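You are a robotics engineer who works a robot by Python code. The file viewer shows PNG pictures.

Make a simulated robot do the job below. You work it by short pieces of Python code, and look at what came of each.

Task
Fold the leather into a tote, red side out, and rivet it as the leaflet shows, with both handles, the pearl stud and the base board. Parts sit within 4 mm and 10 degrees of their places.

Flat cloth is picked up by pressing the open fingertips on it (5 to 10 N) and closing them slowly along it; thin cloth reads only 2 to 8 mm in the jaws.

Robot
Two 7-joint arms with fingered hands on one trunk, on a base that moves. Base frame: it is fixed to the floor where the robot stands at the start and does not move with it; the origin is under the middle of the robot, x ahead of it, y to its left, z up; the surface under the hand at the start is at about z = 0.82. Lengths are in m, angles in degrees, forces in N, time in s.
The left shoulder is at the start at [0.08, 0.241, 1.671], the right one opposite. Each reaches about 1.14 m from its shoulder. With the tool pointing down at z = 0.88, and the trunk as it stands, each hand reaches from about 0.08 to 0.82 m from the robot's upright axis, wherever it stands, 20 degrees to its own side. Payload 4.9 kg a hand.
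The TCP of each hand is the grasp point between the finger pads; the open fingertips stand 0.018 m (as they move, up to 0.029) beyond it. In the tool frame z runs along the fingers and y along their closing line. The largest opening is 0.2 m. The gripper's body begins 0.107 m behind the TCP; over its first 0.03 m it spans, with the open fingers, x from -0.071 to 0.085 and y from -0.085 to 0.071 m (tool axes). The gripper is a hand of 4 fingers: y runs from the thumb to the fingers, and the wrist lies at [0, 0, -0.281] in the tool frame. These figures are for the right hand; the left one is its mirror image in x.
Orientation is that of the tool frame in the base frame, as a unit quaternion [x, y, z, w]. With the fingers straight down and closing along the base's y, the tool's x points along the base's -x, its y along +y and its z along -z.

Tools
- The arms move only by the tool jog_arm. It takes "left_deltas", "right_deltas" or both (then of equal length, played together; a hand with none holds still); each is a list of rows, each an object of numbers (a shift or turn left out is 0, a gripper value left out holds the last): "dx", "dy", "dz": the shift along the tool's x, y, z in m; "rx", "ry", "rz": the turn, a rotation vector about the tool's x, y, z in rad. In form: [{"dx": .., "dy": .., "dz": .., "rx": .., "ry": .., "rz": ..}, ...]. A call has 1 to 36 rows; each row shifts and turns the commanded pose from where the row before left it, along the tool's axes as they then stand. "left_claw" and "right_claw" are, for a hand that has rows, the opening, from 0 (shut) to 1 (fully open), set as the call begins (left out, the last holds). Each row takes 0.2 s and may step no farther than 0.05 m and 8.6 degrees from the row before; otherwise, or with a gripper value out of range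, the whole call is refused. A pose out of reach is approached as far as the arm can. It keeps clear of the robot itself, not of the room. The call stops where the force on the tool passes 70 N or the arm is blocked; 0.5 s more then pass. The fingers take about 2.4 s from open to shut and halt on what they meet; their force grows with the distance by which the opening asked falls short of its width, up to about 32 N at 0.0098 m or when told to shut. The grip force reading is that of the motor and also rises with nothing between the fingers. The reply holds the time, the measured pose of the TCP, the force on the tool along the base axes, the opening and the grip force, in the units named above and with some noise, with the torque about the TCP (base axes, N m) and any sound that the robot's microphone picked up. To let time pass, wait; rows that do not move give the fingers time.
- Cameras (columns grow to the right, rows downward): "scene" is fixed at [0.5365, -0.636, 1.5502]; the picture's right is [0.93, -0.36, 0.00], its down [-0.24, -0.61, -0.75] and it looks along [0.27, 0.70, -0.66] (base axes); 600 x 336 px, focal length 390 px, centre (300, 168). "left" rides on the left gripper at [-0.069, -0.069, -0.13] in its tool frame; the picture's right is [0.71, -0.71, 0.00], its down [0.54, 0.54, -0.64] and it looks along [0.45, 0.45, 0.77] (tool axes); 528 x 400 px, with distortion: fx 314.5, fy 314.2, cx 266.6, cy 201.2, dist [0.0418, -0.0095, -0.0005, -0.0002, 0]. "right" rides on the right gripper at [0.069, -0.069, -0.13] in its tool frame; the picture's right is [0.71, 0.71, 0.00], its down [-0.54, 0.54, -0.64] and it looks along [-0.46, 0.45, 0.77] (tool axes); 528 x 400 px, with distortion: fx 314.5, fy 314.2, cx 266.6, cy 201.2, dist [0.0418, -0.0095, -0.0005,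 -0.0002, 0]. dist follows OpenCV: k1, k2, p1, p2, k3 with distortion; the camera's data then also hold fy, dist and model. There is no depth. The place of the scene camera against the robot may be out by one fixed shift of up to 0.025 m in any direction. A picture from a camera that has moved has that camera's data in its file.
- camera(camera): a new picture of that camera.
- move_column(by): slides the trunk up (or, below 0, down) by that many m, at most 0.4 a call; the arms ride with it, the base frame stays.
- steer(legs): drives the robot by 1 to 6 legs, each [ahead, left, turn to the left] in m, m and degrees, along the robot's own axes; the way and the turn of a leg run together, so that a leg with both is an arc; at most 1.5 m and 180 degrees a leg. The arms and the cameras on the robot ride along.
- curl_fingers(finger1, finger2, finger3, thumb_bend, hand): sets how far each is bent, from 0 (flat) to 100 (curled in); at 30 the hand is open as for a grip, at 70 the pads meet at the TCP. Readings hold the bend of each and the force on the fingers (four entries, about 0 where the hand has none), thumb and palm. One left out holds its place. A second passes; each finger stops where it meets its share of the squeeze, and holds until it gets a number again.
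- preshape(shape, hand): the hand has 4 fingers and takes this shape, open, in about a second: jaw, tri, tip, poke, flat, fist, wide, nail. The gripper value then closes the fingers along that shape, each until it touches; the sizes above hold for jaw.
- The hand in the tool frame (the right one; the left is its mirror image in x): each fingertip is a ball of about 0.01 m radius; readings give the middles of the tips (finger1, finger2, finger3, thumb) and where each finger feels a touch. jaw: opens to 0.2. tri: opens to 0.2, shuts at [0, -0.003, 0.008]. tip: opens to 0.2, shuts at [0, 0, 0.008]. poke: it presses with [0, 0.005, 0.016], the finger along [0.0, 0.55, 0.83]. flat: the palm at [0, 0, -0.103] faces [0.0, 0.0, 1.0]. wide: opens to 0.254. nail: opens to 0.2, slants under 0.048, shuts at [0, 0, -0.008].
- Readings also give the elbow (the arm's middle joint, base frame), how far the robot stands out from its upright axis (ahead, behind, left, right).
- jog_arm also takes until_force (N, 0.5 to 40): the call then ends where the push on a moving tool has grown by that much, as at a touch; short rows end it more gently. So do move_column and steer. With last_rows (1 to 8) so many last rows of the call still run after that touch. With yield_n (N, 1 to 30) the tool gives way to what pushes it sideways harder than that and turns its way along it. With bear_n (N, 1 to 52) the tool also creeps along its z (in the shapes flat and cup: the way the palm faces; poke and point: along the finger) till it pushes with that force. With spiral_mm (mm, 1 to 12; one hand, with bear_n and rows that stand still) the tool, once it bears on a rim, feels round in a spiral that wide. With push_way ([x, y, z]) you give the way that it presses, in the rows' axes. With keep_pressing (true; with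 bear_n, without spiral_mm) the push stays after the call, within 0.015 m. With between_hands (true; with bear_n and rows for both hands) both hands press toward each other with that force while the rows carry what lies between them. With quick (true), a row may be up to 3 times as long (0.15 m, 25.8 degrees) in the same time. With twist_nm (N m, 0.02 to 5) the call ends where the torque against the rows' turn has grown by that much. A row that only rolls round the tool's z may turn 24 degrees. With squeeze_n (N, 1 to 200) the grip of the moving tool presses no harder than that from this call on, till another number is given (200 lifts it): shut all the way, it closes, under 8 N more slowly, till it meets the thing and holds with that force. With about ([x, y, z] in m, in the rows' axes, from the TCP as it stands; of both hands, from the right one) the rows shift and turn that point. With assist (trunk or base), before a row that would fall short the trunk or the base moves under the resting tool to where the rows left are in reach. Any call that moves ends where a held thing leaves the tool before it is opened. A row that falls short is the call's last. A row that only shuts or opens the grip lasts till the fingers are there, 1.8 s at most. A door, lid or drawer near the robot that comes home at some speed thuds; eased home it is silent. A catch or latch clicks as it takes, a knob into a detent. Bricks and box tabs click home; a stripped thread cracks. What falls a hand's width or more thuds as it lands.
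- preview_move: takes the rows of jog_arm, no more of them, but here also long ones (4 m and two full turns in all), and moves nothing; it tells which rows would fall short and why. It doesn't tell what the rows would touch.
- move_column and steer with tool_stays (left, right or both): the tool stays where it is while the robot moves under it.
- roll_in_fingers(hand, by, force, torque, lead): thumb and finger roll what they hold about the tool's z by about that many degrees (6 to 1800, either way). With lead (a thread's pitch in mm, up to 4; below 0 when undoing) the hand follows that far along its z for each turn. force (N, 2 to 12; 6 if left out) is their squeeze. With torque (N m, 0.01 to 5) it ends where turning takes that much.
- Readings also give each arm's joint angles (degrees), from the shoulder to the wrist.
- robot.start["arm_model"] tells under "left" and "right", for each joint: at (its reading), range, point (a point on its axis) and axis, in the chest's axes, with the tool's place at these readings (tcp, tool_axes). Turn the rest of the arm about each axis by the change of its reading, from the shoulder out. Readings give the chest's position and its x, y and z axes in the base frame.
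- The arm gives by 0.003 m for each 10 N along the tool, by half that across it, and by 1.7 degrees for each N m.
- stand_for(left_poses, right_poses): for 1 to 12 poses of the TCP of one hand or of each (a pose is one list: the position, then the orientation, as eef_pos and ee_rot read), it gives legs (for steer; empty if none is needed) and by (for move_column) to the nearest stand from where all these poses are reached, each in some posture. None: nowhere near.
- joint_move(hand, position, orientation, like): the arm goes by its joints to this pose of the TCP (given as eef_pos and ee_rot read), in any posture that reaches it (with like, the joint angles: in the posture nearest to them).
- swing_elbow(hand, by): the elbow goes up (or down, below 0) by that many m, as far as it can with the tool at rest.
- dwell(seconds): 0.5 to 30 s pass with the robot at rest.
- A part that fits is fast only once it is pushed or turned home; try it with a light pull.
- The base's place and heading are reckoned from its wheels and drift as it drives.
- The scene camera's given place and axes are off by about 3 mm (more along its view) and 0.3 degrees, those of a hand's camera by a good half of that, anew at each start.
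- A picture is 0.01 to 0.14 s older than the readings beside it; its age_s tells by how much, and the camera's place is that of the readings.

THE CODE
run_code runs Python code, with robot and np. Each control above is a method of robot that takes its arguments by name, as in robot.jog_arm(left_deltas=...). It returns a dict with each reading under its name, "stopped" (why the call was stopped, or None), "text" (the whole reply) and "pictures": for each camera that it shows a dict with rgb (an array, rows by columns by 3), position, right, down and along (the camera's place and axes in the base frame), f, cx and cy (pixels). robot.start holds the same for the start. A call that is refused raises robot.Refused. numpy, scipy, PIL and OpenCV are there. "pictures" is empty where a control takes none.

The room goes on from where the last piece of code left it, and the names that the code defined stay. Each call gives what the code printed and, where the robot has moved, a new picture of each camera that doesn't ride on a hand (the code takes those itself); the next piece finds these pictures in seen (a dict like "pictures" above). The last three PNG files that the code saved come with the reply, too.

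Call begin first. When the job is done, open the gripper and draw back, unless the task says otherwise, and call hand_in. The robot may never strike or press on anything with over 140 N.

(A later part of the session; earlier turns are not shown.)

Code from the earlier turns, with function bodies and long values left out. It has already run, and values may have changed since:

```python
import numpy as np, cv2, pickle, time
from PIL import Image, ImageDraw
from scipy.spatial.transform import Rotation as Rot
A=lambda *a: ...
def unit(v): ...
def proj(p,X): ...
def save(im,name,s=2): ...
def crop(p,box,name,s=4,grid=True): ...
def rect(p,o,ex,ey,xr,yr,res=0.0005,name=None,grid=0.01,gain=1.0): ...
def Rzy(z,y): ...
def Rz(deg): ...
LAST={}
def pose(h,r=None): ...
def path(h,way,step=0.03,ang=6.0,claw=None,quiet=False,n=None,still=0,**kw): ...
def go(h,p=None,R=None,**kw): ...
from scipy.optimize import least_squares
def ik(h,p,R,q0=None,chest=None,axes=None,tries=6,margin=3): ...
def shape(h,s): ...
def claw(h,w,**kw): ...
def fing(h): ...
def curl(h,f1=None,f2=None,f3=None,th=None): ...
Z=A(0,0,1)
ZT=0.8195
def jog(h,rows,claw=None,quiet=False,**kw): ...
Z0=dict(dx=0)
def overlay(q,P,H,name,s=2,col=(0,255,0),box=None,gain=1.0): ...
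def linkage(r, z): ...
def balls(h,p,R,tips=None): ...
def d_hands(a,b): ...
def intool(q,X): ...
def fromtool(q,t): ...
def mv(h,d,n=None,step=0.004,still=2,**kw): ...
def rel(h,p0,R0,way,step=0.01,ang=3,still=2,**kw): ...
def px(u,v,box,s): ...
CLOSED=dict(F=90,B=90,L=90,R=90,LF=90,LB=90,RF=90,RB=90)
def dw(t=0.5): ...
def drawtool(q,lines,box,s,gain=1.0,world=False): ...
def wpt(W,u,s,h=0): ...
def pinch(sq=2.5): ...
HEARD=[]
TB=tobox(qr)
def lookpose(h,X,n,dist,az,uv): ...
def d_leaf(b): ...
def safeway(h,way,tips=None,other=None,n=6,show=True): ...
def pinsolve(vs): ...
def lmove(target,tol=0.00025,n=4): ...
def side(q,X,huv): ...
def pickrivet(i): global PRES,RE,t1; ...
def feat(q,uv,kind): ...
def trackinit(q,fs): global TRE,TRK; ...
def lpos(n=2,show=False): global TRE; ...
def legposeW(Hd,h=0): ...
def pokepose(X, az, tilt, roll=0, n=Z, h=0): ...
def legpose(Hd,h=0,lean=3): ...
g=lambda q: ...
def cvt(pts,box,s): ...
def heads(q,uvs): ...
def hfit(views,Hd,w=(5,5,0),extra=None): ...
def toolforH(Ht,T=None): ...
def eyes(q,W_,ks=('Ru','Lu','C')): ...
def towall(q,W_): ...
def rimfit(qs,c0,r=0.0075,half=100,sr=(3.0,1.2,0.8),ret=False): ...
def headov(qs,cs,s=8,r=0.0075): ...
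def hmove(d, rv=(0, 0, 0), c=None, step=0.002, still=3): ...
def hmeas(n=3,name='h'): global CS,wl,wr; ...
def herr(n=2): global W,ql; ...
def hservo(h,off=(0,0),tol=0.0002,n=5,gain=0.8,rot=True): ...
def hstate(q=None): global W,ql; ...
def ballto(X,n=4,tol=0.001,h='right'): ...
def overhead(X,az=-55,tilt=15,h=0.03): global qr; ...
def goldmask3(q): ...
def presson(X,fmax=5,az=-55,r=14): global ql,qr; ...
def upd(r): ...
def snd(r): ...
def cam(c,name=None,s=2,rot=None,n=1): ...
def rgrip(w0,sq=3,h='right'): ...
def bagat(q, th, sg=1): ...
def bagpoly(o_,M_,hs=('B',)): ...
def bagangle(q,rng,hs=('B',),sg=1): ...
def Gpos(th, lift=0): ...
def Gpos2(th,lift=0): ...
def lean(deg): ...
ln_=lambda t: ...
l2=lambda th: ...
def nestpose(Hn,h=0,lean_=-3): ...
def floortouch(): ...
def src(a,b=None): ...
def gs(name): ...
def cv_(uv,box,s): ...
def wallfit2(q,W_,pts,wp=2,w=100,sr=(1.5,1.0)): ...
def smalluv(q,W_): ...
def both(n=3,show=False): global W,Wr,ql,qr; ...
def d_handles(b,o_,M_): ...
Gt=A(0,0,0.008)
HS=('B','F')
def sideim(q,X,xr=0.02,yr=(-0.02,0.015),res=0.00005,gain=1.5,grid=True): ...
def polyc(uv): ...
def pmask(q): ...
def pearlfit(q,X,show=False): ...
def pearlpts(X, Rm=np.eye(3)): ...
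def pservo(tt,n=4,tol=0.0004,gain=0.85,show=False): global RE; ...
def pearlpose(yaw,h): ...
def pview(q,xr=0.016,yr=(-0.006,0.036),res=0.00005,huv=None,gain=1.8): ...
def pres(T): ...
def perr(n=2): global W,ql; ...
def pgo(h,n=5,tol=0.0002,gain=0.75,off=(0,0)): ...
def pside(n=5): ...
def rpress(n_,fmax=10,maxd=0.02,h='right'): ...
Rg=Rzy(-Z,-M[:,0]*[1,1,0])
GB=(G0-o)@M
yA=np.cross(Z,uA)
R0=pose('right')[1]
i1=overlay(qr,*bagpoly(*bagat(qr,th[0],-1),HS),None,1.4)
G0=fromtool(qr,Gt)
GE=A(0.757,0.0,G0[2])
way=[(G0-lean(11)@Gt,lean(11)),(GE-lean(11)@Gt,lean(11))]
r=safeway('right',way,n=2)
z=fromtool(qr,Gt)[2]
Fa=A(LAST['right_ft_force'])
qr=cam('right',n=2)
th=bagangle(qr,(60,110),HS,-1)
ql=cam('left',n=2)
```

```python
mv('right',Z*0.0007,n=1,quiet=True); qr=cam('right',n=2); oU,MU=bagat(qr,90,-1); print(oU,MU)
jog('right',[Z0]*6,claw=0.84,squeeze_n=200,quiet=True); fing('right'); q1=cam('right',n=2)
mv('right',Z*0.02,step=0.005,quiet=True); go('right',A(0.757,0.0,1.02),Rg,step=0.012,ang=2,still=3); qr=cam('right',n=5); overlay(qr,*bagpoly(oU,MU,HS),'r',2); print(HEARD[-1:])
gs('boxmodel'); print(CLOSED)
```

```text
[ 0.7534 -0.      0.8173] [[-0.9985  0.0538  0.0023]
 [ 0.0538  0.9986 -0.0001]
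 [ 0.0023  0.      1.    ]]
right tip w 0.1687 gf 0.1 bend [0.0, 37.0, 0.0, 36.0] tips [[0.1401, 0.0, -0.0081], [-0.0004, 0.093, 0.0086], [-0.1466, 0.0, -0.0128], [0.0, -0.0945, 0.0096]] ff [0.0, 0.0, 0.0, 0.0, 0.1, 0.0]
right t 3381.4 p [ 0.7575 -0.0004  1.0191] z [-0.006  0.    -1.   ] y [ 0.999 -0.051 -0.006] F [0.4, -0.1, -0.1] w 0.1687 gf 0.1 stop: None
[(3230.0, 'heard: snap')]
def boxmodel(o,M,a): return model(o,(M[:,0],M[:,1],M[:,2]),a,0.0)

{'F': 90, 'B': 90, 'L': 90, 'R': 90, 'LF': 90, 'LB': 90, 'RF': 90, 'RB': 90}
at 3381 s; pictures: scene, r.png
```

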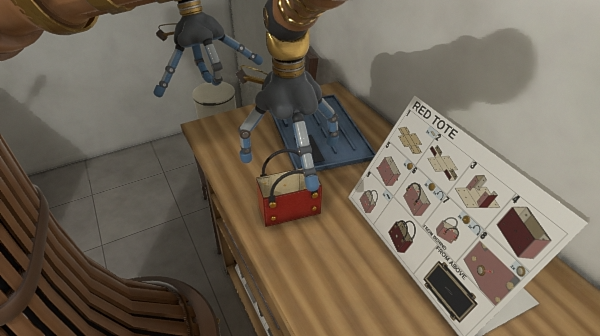

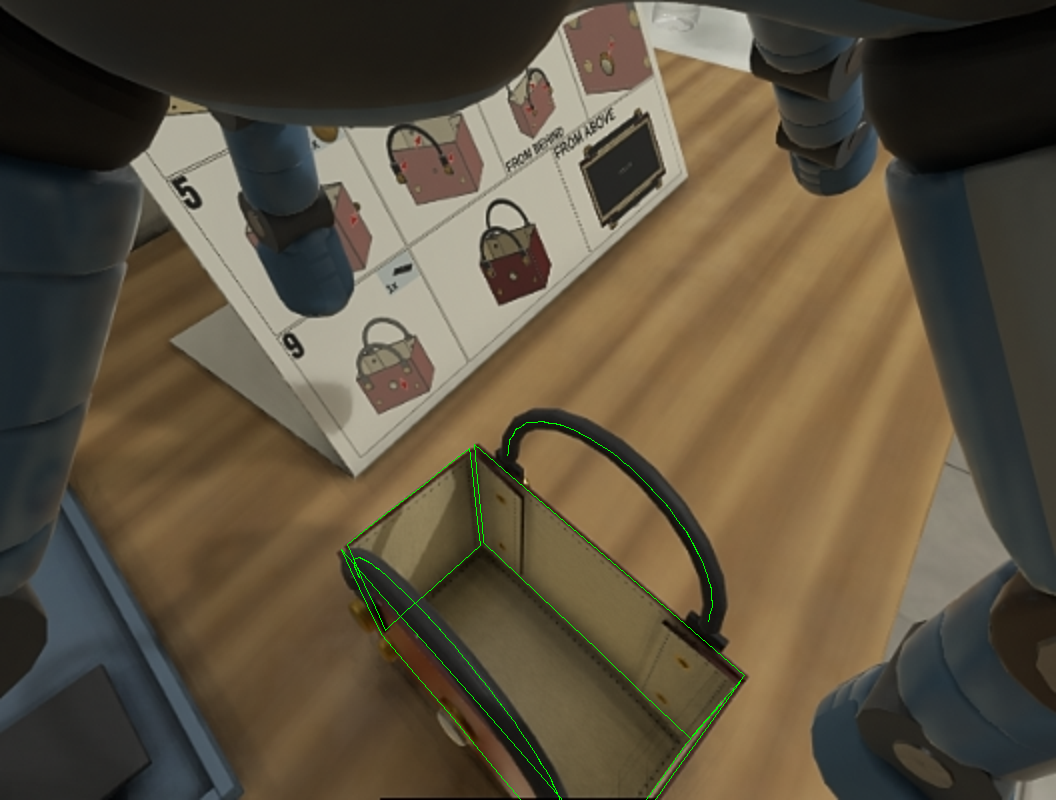

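```python
gs('lookpose'); gs('rect'); gs('drawtool')
oU=A(oU[0],oU[1],ZT); uU=unit(-MU[:,0]*[1,1,0]); vU=np.cross(Z,uU); MU=np.stack([uU,vU,Z],1)   # u=+x, v=+y (front), up
def BAGP(): return {k:v for k,v in bagpoly(oU,MU,())[0].items()}
for az in range(0,360,45):
    p_,R_=lookpose('right',oU+Z*0.095,Z,0.25,az,(264,300)); b=balls('right',p_,R_); print(az,p_,np.round(R_[:,2],2),ik('right',p_,R_,LAST['right_joint angles'],tries=1),d_handles(b,oU,MU),d_leaf(b),d_hands(b,balls('left',*pose('left'))))
```

```text
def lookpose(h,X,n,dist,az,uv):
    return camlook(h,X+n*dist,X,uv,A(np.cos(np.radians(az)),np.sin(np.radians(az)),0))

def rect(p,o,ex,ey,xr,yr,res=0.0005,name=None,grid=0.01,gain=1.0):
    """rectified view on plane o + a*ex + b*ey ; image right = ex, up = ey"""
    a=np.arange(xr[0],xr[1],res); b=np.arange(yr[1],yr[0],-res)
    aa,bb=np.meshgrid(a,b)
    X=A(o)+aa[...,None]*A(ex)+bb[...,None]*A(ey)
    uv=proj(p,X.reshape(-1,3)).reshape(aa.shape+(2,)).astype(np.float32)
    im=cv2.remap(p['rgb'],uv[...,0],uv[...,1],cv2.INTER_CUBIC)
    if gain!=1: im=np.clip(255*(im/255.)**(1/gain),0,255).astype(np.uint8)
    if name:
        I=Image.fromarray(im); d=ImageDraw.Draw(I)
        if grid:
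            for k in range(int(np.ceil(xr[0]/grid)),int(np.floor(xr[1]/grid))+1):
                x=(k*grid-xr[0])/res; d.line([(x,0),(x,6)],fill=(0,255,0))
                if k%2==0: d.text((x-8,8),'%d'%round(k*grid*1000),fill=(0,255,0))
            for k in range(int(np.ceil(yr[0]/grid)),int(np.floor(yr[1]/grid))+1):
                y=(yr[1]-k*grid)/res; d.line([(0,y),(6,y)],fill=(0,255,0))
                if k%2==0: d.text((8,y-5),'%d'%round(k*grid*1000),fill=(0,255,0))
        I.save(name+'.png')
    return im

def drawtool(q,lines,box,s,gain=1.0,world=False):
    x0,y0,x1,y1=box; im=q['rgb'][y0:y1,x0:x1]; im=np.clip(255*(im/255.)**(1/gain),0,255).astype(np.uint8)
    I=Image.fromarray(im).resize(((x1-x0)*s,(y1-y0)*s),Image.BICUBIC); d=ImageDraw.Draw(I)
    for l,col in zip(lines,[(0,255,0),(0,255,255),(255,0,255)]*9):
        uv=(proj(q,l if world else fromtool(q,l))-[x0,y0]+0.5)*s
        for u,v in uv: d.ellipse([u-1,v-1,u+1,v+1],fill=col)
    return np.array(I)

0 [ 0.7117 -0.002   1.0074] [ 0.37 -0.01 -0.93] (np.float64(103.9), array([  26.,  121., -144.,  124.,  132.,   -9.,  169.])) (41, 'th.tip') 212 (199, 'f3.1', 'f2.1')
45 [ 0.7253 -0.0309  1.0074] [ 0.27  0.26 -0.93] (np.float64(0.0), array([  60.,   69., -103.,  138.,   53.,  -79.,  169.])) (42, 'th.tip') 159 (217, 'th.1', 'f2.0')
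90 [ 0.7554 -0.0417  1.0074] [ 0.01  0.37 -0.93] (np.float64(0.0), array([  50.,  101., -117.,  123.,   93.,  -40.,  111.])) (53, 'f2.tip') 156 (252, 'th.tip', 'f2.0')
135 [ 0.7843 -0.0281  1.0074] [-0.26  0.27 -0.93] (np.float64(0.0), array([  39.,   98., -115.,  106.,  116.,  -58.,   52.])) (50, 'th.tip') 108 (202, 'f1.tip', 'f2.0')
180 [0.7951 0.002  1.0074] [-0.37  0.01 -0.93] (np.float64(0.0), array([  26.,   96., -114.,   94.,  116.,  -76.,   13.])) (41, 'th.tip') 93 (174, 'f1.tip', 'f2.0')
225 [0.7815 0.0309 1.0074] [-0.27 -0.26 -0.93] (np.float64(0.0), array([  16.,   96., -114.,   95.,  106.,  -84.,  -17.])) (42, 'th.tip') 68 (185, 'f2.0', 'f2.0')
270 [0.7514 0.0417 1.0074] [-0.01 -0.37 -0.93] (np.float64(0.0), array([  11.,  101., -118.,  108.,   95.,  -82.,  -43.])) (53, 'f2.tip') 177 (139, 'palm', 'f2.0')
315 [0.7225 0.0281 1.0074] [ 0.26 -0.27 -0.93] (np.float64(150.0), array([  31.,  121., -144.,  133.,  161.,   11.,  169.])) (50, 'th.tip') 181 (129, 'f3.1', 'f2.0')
at 3381 s; pictures: none, as the robot has not moved
```

```python
VT=lookpose('right',oU+Z*0.095,Z,0.255,87,(264,300)); r=safeway('right',[VT]); assert r[0]<1 and min(r[1:])>20
go('right',*VT,step=0.012,ang=4,still=3); dw(0.4); qT0=cam('right',n=10); save(qT0['rgb'],'r',2)
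rect(qT0,oU+Z*0.095,uU,vU,(-0.08,0.08),(-0.052,0.052),0.000125,'p',gain=1.7); print(qT0['position']-oU)
```

```text
ik,table,bag,leaf,hands [  0. 149.  73. 144. 181.] [  51.  100. -116.  125.   90.  -42.  116.]
right t 3384.6 p [ 0.7525 -0.0403  1.0115] z [ 0.04   0.375 -0.926] y [ 0.676 -0.692 -0.251] F [-0.1, -0.7, 0.6] w 0.1687 gf 0.1 stop: None
[-0.0019 -0.0011  0.3443]
at 3385 s; pictures: scene, r.png, p.png
```

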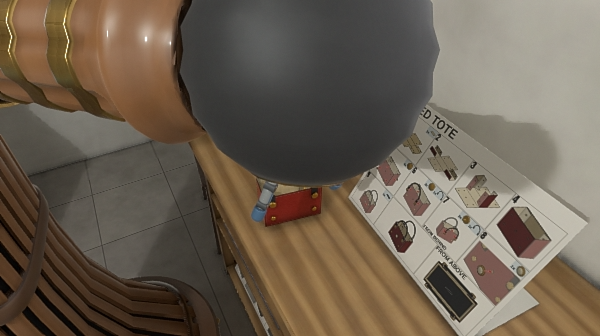

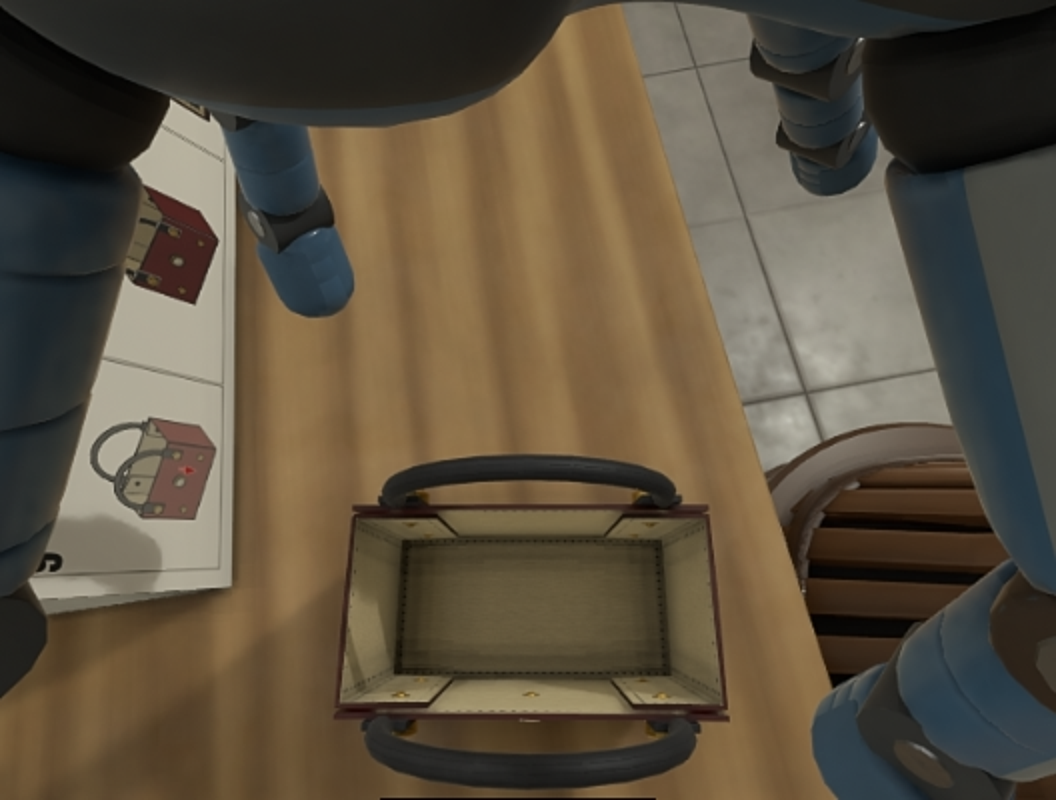

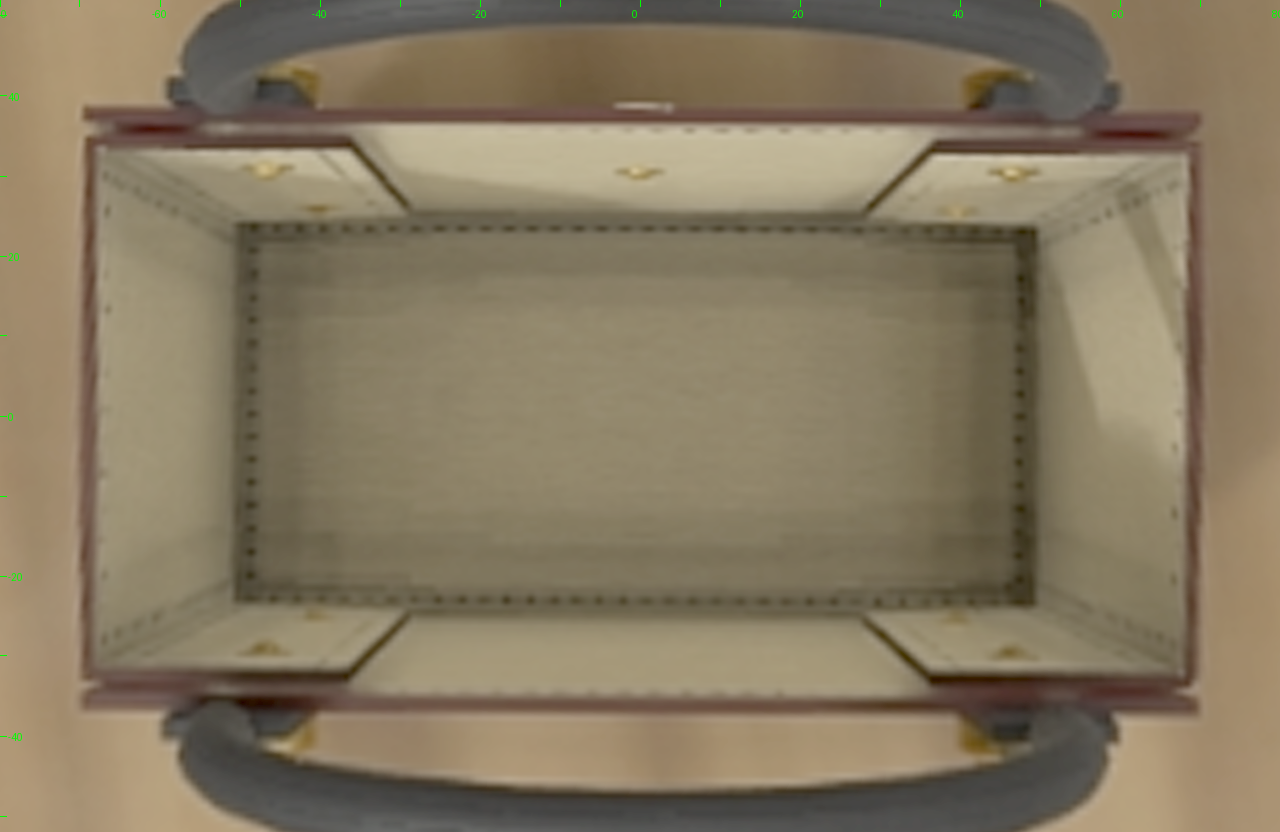

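```python
oU=oU+uU*0.0001+vU*0.0007; uU=Rz(-0.4)@uU; vU=np.cross(Z,uU); MU=np.stack([uU,vU,Z],1)
mv('right',A(0,-0.17,0.06),step=0.02,quiet=True); shape('right','fist')
jog('left',[Z0],squeeze_n=200,quiet=True); shape('left','tip'); claw('left',0.22)
bl=A(0.072,0.997,0); XT=A(0.884,0.195,0.849); Rb=Rzy(-Z,-bl)
way=[(A(0.80,0.27,1.03),Rzy(-Z,A(0.1,-1,0))),(XT+Z*0.10,Rb),(XT+Z*0.045,Rb)]; r=safeway('left',way,n=4); print(d_handles(balls('left',XT+Z*0.005,Rb),oU,MU),d_leaf(balls('left',XT,Rb)))
assert r[0]<1 and min(r[1:])>20
path('left',way,step=0.02,ang=6,still=3); dw(0.4); qb1=cam('left',n=6); save(np.clip(255*(qb1['rgb']/255)**(1/1.6),0,255).astype(np.uint8),'l',2); print(LAST['left_joint angles']); print([np.round(x,4) for x in linkage(0.022,0.008)])
```

```text
ik,table,bag,leaf,hands [  0.  55.  97. 147. 303.] [  30.   90. -120.   94.   87.  -60.  -28.]
(101, 'f2.0') 136
left t 3400.9 p [0.8831 0.1922 0.8972] z [ 0.     0.002 -1.   ] y [-0.074 -0.997 -0.002] F [-0.2, 0.1, -0.1] w 0.0438 gf 0.0 stop: None
[30.0, 89.6, -119.1, 95.6, 86.1, -61.1, -27.1]
[array([ 0.0633, -0.046 ]), array([ 0.0423, -0.009 ])]
at 3401 s; pictures: scene, l.png
```

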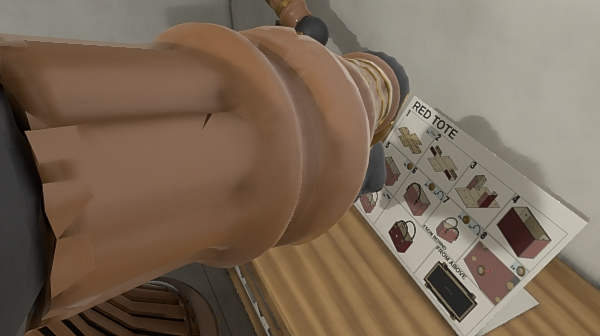

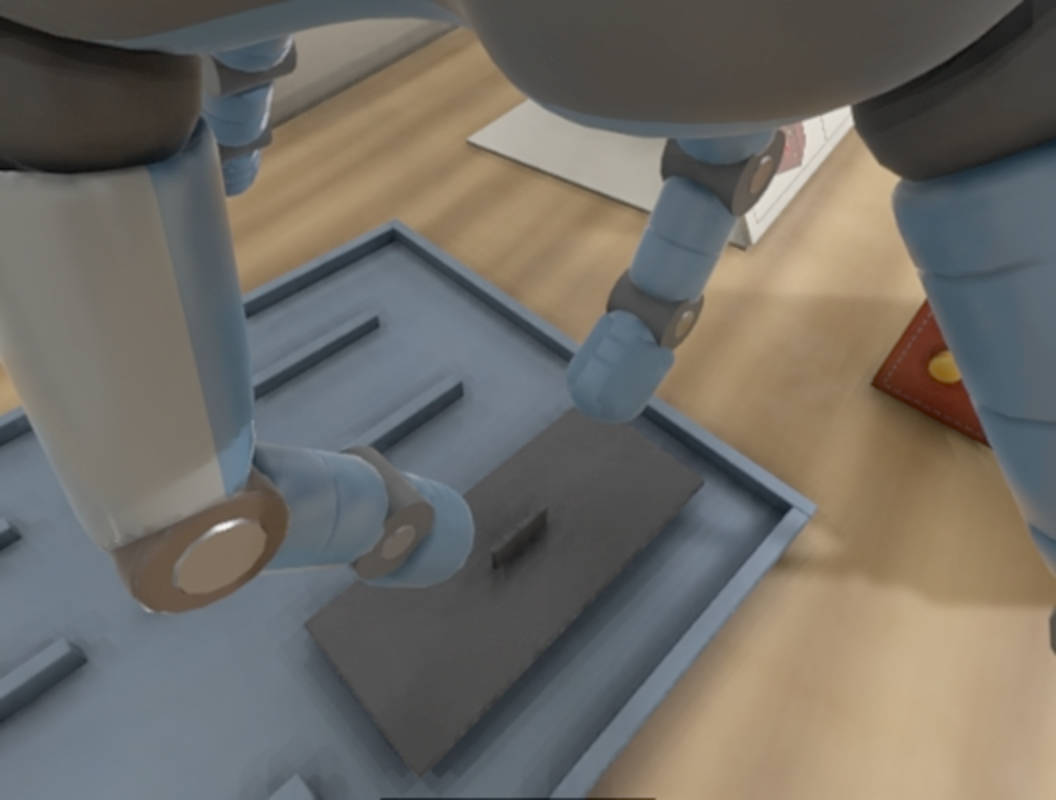

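```python
print(LAST['right_elbow'],LAST['right_joint angles'])
upd(robot.swing_elbow(hand='right',by=-0.2)); print(LAST['right_elbow'],LAST['right_joint angles'],LAST['right_eef_pos'],LAST['left_eef_pos'])
P2=(XT+Z*0.05+A(0.0,-0.02,0),Rz(75)@Rb); r=safeway('left',[P2],n=4); print(d_handles(balls('left',*P2),oU,MU)); assert r[0]<1 and min(r[1:])>20
go('left',*P2,step=0.01,ang=6,still=3); dw(0.4); qb2=cam('left',n=6)
save(drawtool(qb1,[],(140,190,370,400),5,2.2),'l',1); save(np.clip(255*(qb2['rgb']/255)**(1/1.8),0,255).astype(np.uint8),'l2',2)
```

```text
[0.4505, -0.573, 1.4992] [73.1, 103.9, -109.6, 124.5, 107.6, -48.9, 87.1]
[0.4163, -0.5868, 1.3022] [78.3, 77.6, -92.4, 124.5, 92.1, -77.5, 92.6] [0.7511, -0.2131, 1.0694] [0.8829, 0.1931, 0.897]
ik,table,bag,leaf,hands [  0.  59.  -1. 113. 290.] [  28.   88. -117.   94.   86.  -63.   48.]
(16, 'f1.2')
Traceback (most recent call last):
  File "code438", line 3, in <module>
    P2=(XT+Z*0.05+A(0.0,-0.02,0),Rz(75)@Rb); r=safeway('left',[P2],n=4); print(d_handles(balls('left',*P2),oU,MU)); assert r[0]<1 and min(r[1:])>20
                                                                                                                           ^^^^^^^^^^^^^^^^^^^^^^^^
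AssertionError
at 3403 s; pictures: scene
```

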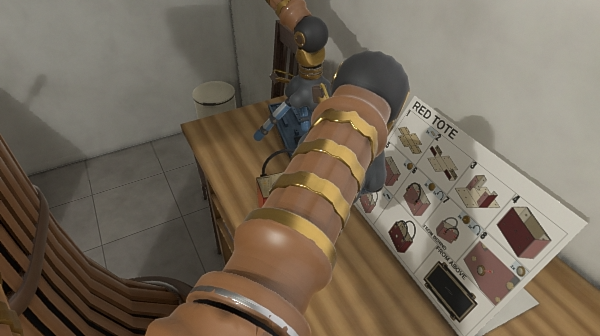

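```python
P2=(XT+Z*0.05+A(0.0,0.01,0),Rz(-62)@Rb); r=safeway('left',[P2],n=5); assert r[0]<1 and min(r[1:])>20
go('left',*P2,step=0.01,ang=6,still=3); dw(0.4); qb2=cam('left',n=6)
save(drawtool(qb1,[],(140,190,370,400),5,2.2),'l',1); save(np.clip(255*(qb2['rgb']/255)**(1/1.8),0,255).astype(np.uint8),'l2',2)
```

```text
ik,table,bag,leaf,hands [  0.  59.  93.  66. 310.] [  30.   91. -120.   95.   88.  -60.  -91.]
left t 3406.7 p [0.883  0.2045 0.8963] z [-0.003 -0.001 -1.   ] y [-0.913 -0.408  0.003] F [-0.5, -0.3, 0.7] w 0.0438 gf 0.1 stop: None
at 3407 s; pictures: scene, l.png, l2.png
```

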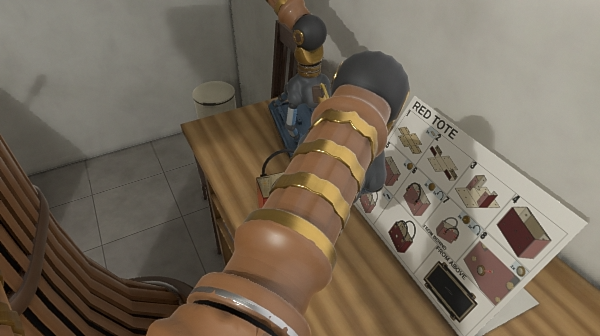

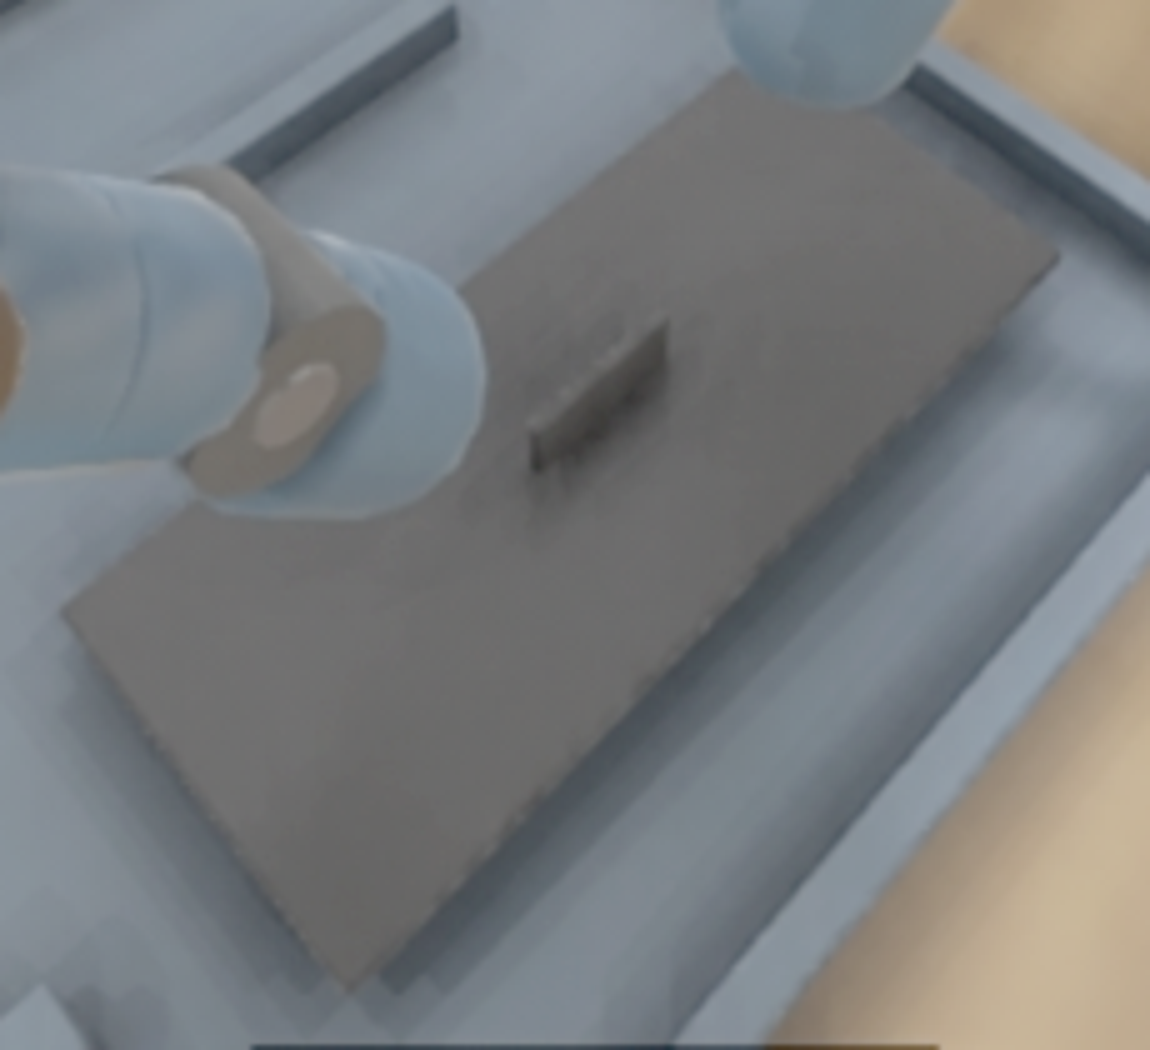

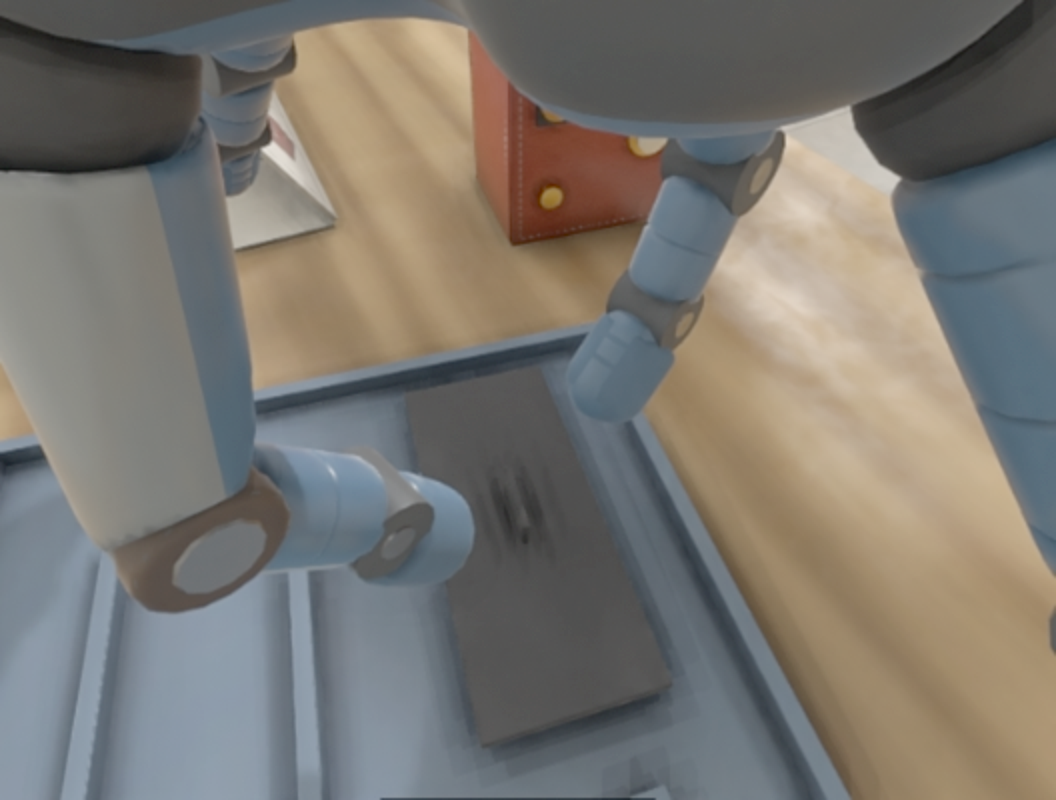

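```python
def enh(q,box,s,lo=10,hi=90):
    x0,y0,x1,y1=box; im=np.clip((q['rgb'][y0:y1,x0:x1].astype(float)-lo)/(hi-lo),0,1)**0.8*255
    return np.array(Image.fromarray(im.astype(np.uint8)).resize(((x1-x0)*s,(y1-y0)*s),Image.BICUBIC))
save(enh(qb2,(190,170,350,385),5),'l2',1); save(np.hstack([enh(qb1,(235,245,285,295),12,10,60),enh(qb2,(235,228,285,278),12,10,70)]),'l',1)
```

```text
at 3407 s; pictures: l2.png, l.png
```

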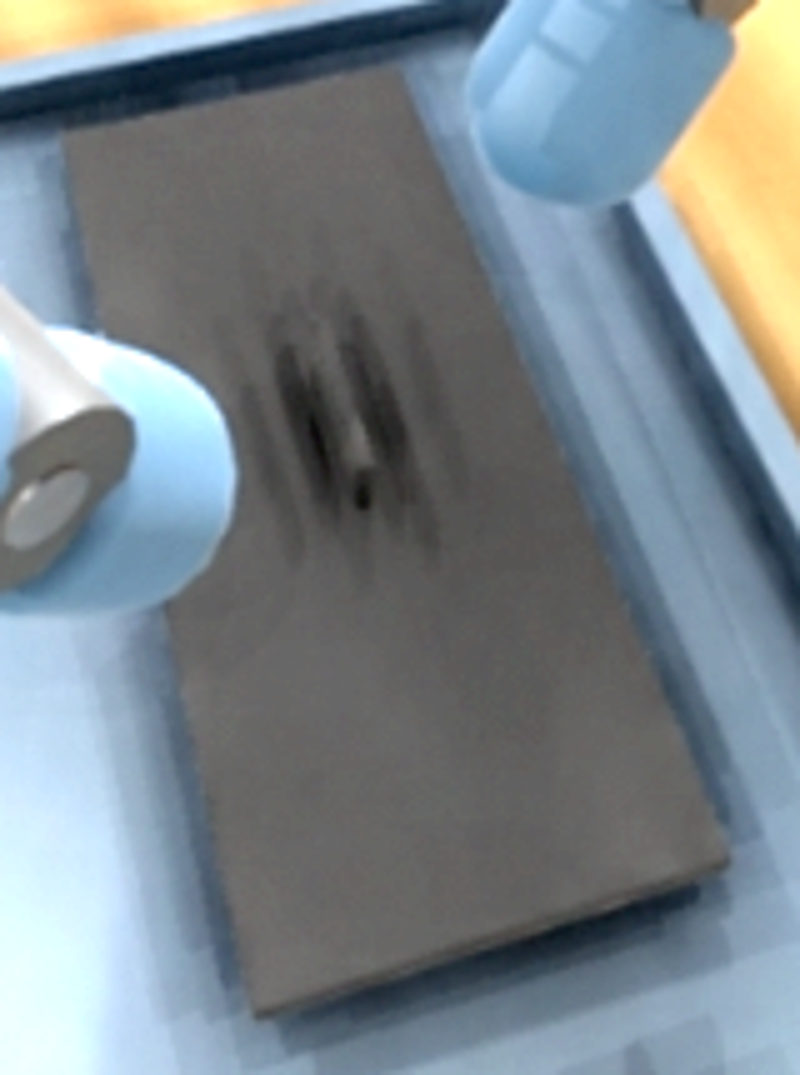

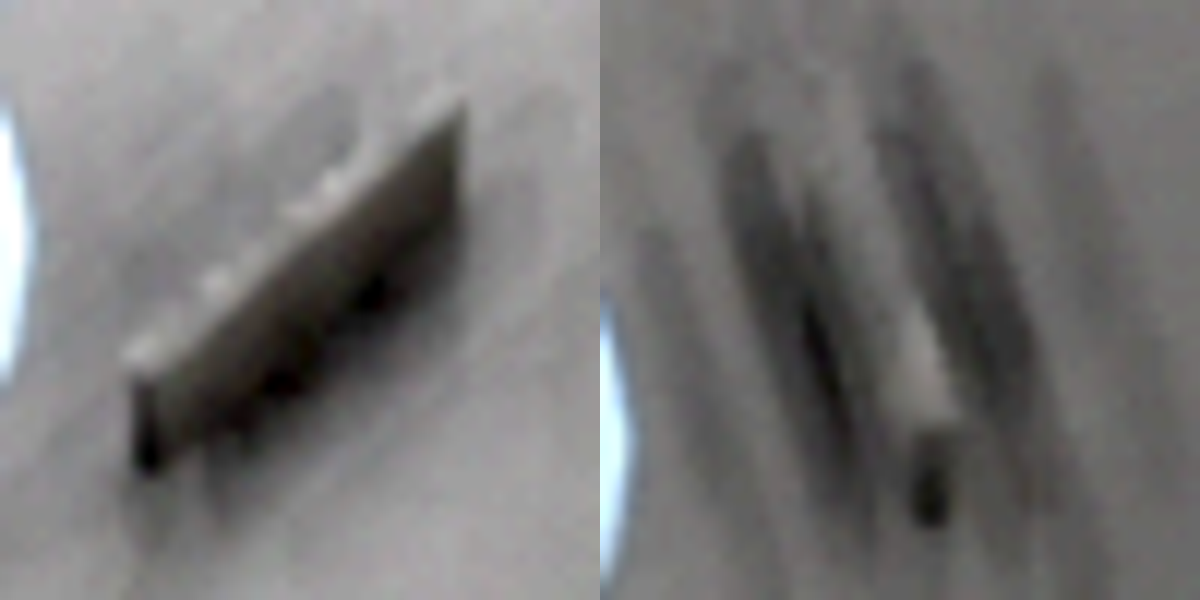

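```python
b1=(140,190,370,400); b2=(190,170,350,385); b3=(235,245,285,295); b4=(235,228,285,278)
def mkB(y): return y[:3],Rz(np.degrees(y[3]))@np.stack([bl,np.cross(Z,bl),Z],1)   # a=+y, b=-x
def f(y):
    B_=mkB(y); L,Wd,tl,tt,th=y[4:9]; r=[]
    for q,k,uv,bb,s in [(qb1,(-L,Wd,0),(1058,252),b1,5),(qb1,(L,-Wd,0),(62,610),b1,5),(qb1,(L,Wd,0),(347,985),b1,5),(qb2,(-L,-Wd,0),(64,132),b2,5),(qb2,(-L,Wd,0),(398,68),b2,5),(qb2,(L,Wd,0),(730,853),b2,5),(qb2,(L,-Wd,0),(252,1003),b2,5),
        (qb1,(tl,tt,th),(160,378),b3,12),(qb1,(tl,-tt,th),(127,355),b3,12),(qb1,(-tl,tt,th),(467,105),b3,12),(qb1,(tl,tt,0),(163,472),b3,12),(qb1,(-tl,tt,0),(462,210),b3,12),(qb2,(tl,-tt,th),(305,437),b4,12),(qb2,(tl,tt,th),(358,425),b4,12),(qb2,(tl,0,0),(330,527),b4,12)]:
        r+=list(proj(q,wpt(B_,*k)+(y[9:12] if q is qb2 else 0))-px(*uv,bb,s))
    return np.r_[r,y[9:12]*500]
s=least_squares(f,np.r_[0.884,0.195,0.837,0,63,27,12,2,11,0,0,0],x_scale=[.001]*3+[.01]+[1]*5+[.001]*3); print(s.x,np.round(s.fun,1)); Bd=mkB(s.x); BD=s.x[4:9]
```

```text
[ 0.8831  0.1948  0.8348 -0.0152 63.2785 27.4163 11.3186  1.1271 11.0883  0.0003 -0.0011 -0.0011] [ 0.3 -0.2  0.  -1.2  0.1 -0.4 -0.3  0.8 -0.5 -0.6 -0.5  0.2  0.4  0.7 -0.3  0.6 -0.1  0.1  0.   0.4  0.   0.7 -0.1  0.1  0.7 -0.6 -0.3 -0.5  0.3 -0.2  0.2
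 -0.6 -0.5]
at 3407 s; pictures: none, as the robot has not moved
```

```python
BL,BW,BT=63.2,27.4,3.2
def bfeat(q,B_,sr,ex=None):
    F=[]; cp=(q['position']-B_[0])@B_[1]*1000; w=np.arange(-sr-2,sr+2.01,0.1); im=q['rgb'].astype(np.float32)+3
    for ax,sg in ((0,1),(0,-1),(1,1),(1,-1)):
        half=(BL,BW); z=-BT if cp[ax]*sg>half[ax] else 0
        for t in np.arange(-half[1-ax]+4,half[1-ax]-3,4.0):
            k=np.zeros(3); k[ax]=sg*half[ax]; k[1-ax]=t; k[2]=z; X=wpt(B_,*k); uv=proj(q,X)
            if not(8<uv[0]<519 and 8<uv[1]<391): continue
            tg=unit(proj(q,X+B_[1][:,1-ax]*0.001)-uv); nn=A(-tg[1],tg[0]); nn*=np.sign(nn@(proj(q,X+B_[1][:,ax]*sg*0.001)-uv))
            P_=(uv+w[:,None,None]*nn+np.arange(-1.5,1.6,1)[None,:,None]*tg).astype(np.float32); c=cv2.remap(im,P_[...,0],P_[...,1],cv2.INTER_LINEAR).mean(1)
            sat=np.abs(np.log(c[:,0]/c[:,2])-0.03); gg=np.linalg.norm(c[16:]-c[:-16],axis=1)*(sat[:-16]<0.12)*(sat[16:]>0.17)*(c[:-16].max(1)<120)
            i=gg.argmax()
            if gg[i]>8:
                d=c[i+16]-c[i]; pr=(c[i:i+17]-c[i])@d/(d@d); j=np.interp(0.5,np.maximum.accumulate(pr),np.arange(17)); F.append((k,nn,uv+nn*(w[i]+0.1*j)))
    return F
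def bfit(q,B_,sr=(6,2.5,1.5),w=(300,300,5),wz=0,show=True):
    R0_=B_[1]; z0=B_[0][2]
    for s_ in sr:
        F=bfeat(q,B_,s_); mk=lambda y:(B_[0]+y[:3],B_[1]@Rot.from_rotvec(y[3:]).as_matrix())
        f=lambda y: np.r_[[(proj(q,wpt(mk(y),*k))-uv)@nn for k,nn,uv in F],Rot.from_matrix(R0_.T@mk(y)[1]).as_rotvec()*w,(mk(y)[0][2]-z0)*wz]
        r=least_squares(f,np.zeros(6),x_scale=[.001]*3+[.01]*3,loss='cauchy',f_scale=0.4 if s_<3 else 1.5); B_=mk(r.x)
    if show: print('board',B_[0],'a',np.round(B_[1][:,0],3),'n',np.round(B_[1][:,2],3),len(F),'med',round(np.median(np.abs(r.fun[:-4])),2),'in tool',np.round(intool(q,B_[0])*1000,1))
    return B_
def bpoly(B_): return {'top':[wpt(B_,a*BL,b*BW) for a,b in ((1,1),(1,-1),(-1,-1),(-1,1))],'tab':[wpt(B_,11.3,0,0),wpt(B_,11.3,0,11),wpt(B_,-11.3,0,11),wpt(B_,-11.3,0,0)]}
B1=bfit(qb1,Bd); B2=bfit(qb2,Bd)
Rb=Rzy(-Z,-B1[1][:,0]*[1,1,0]); claw('left',0.19); go('left',wpt(B1,0,0,11)+Z*0.032,Rb,step=0.008,ang=6,still=3); dw(0.3); ql=cam('left',n=4); Bd=bfit(ql,B1); overlay(ql,bpoly(Bd),{},'l',2,gain=1.6)
```

```text
board [0.8821 0.1959 0.8369] a [0.085 0.996 0.   ] n [-0. -0.  1.] 58 med 0.14 in tool [-1.4 -4.  58.8]
board [0.8839 0.1953 0.8365] a [ 0.086  0.996 -0.   ] n [-0.  0.  1.] 42 med 0.09 in tool [ 7.5  2.9 58.2]
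left t 3411.6 p [0.8823 0.1968 0.8788] z [ 0.01   0.002 -1.   ] y [-0.088 -0.996 -0.002] F [0.2, 0.1, 0.2] w 0.038 gf 0.0 stop: None
board [0.8821 0.1964 0.8376] a [0.088 0.996 0.   ] n [-0. -0.  1.] 50 med 0.1 in tool [-0.5 -0.4 41.5]
at 3412 s; pictures: scene, l.png
```

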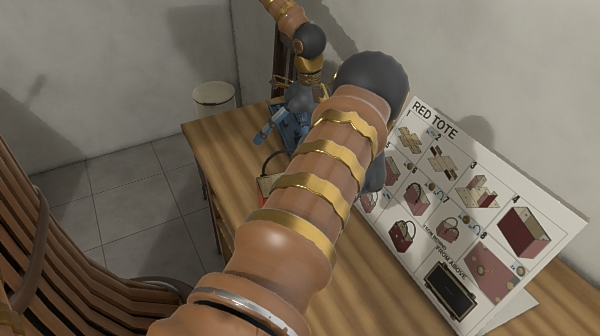

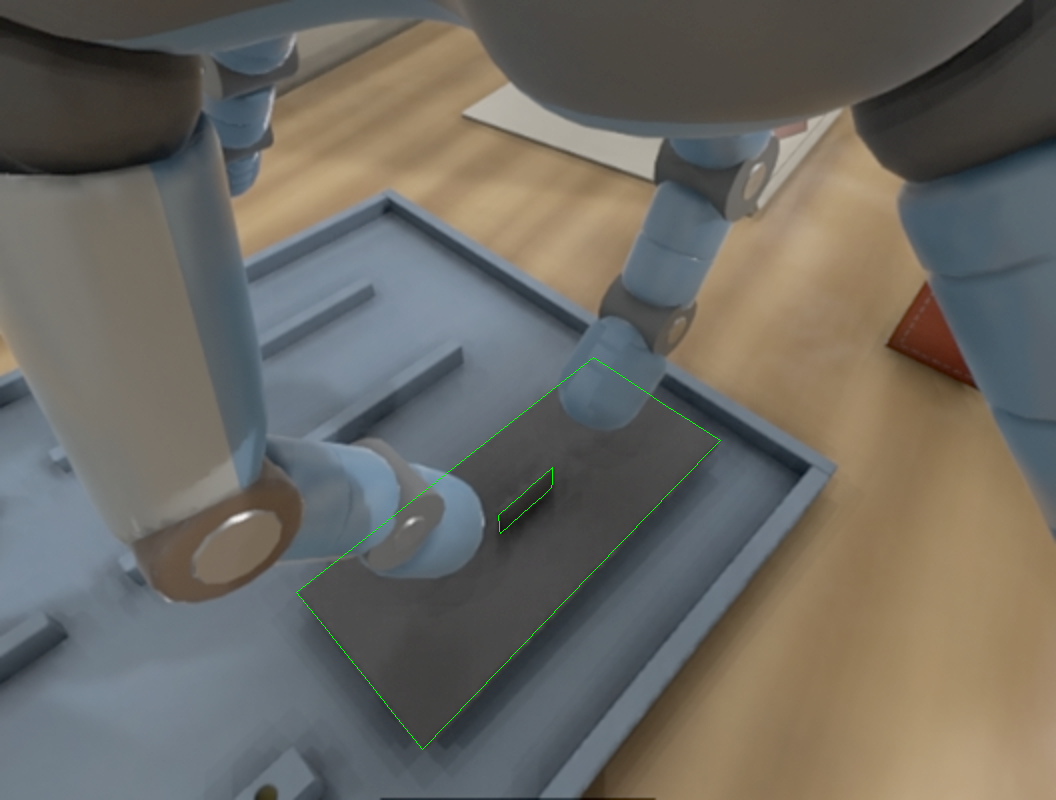

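```python
def bservo(tt,n=4,tol=0.0005,gain=0.8):
    global Bd
    for it in range(n+1):
        q=cam('left',n=2); Bd=bfit(q,Bd,show=False); d=intool(q,Bd[0])-tt
        if np.linalg.norm(d)<tol or it==n: break
        mv('left',q['tR']@d*(1 if np.linalg.norm(d)>0.003 else gain),step=0.003,still=3,quiet=True)
    print('servo err',np.round(d*1000,2),it,LAST['left_finger forces']); return q
bservo(A(0.0005,0,0.029),n=2); q0_=bservo(A(0.0005,0,0.0225)); claw('left',0.15); pinch(2.5); q1=cam('left',n=4); Bd=bfit(q1,Bd); print(LAST['left_touch'],LAST['left_ft_force'])
save(np.hstack([enh(q_,(200,150,340,290),5,5,140) for q_ in (q0_,q1)]),'l',1)
```

```text
servo err [ 0.13 -0.56  0.35] 2 [0.1, 0.0, 0.0, 0.0, 0.1, 0.0]
servo err [ 0.18 -0.28  0.17] 2 [0.0, 0.0, 0.0, 0.0, 0.0, 0.0]
left tip w 0.0189 gf 2.2 bend [12.0, 66.0, 13.0, 66.0] tips [[-0.1346, 0.0007, -0.0038], [0.0005, 0.02, 0.0084], [0.1336, -0.0005, -0.0031], [-0.0002, -0.0194, 0.0087]] ff [0.0, 2.8, 0.0, 0.0, 3.2, 0.1]
board [0.8833 0.1974 0.8369] a [ 0.076  0.997 -0.001] n [0.001 0.001 1.   ] 45 med 0.1 in tool [ 1.  -1.6 22.9]
[None, [0.0008, 0.0119, 0.0098], None, [0.0, -0.012, 0.0099]] [0.1, 0.7, -0.3]
at 3423 s; pictures: scene, l.png
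```

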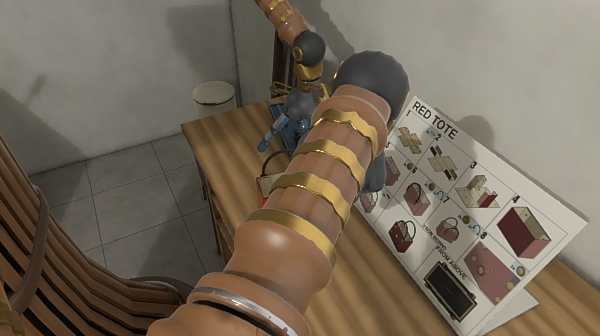

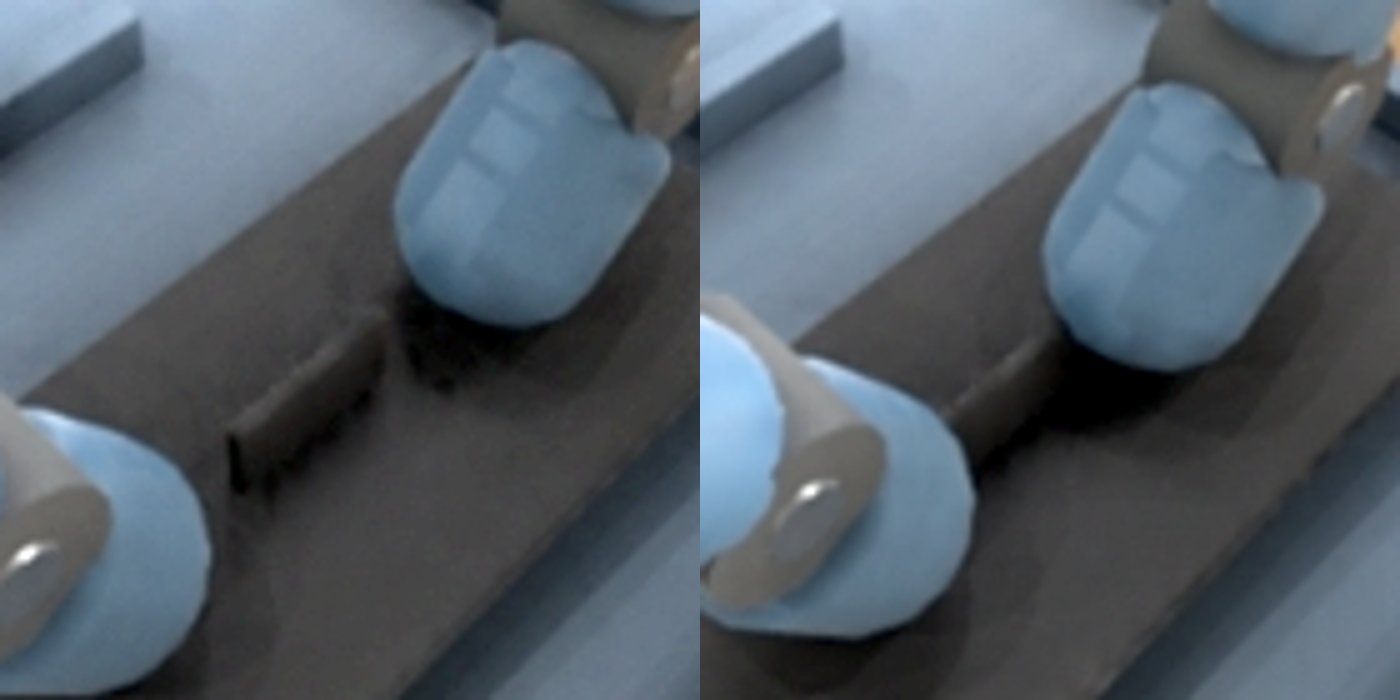

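```python
jog('left',[Z0]*5,claw=0,squeeze_n=5,quiet=True); dw(0.6); fing('left')
def held(q,show=True):
    global TB
    B_=bfit(q,(fromtool(q,TB[0]),q['tR']@TB[1]),w=(3,3,3),wz=100,show=show); TB=(intool(q,B_[0]),q['tR'].T@B_[1]); return B_
q=cam('left',n=3); Bd=bfit(q,Bd); TB=(intool(q,Bd[0]),q['tR'].T@Bd[1])
for i in range(3):
    mv('left',Z*0.004,step=0.001,still=2,quiet=True); q=cam('left',n=3); Bh=held(q)
mv('left',Z*0.02,step=0.003,quiet=True)
for k in range(4): curl('left',0,None,0,None)
fing('left'); ql=cam('left',n=4); Bh=held(ql); print(LAST['left_touch']); overlay(ql,bpoly(Bh),{},'l',2,gain=1.6)
```

```text
left tip w 0.0187 gf 5.6 bend [22.0, 66.0, 22.0, 66.0] tips [[-0.1212, -0.0004, 0.0036], [-0.0003, 0.0192, 0.0078], [0.1223, 0.0, 0.0039], [0.0005, -0.0191, 0.0078]] ff [0.1, 5.2, 0.1, 0.0, 4.8, 0.0]
board [0.8834 0.1973 0.8368] a [ 0.075  0.997 -0.002] n [0.002 0.002 1.   ] 43 med 0.09 in tool [ 1.1 -1.6 23.1]
board [0.8869 0.1963 0.8367] a [0.021 0.999 0.004] n [ 0.008 -0.004  1.   ] 53 med 0.07 in tool [ 4.7 -2.  26.6]
board [0.8894 0.1957 0.8362] a [ 0.024  0.999 -0.001] n [0.006 0.001 1.   ] 58 med 0.12 in tool [ 6.6 -1.3 28.8]
board [0.8891 0.1927 0.8372] a [0.026 0.999 0.01 ] n [ 0.007 -0.01   1.   ] 51 med 0.1 in tool [ 7.7  1.8 31.9]
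left fingers w 0.1263 gf 0.1 bend [1.0, 70.0, 0.0, 70.0] tips [[-0.1401, -0.0001, -0.0112], [0.001, 0.0074, 0.0093], [0.1403, -0.0001, -0.0098], [0.0004, -0.0082, 0.009]] ff [0.0, 0.1, 0.0, 0.1, 0.0, 0.0]
board [0.8974 0.1933 0.8488] a [ 0.021  0.994 -0.102] n [0.053 0.101 0.993] 16 med 0.21 in tool [14.9  0.5 40.1]
[None, [0.0053, 0.0114, 0.0162], None, [0.0029, -0.0118, 0.0144]]
at 3440 s; pictures: scene, l.png
```

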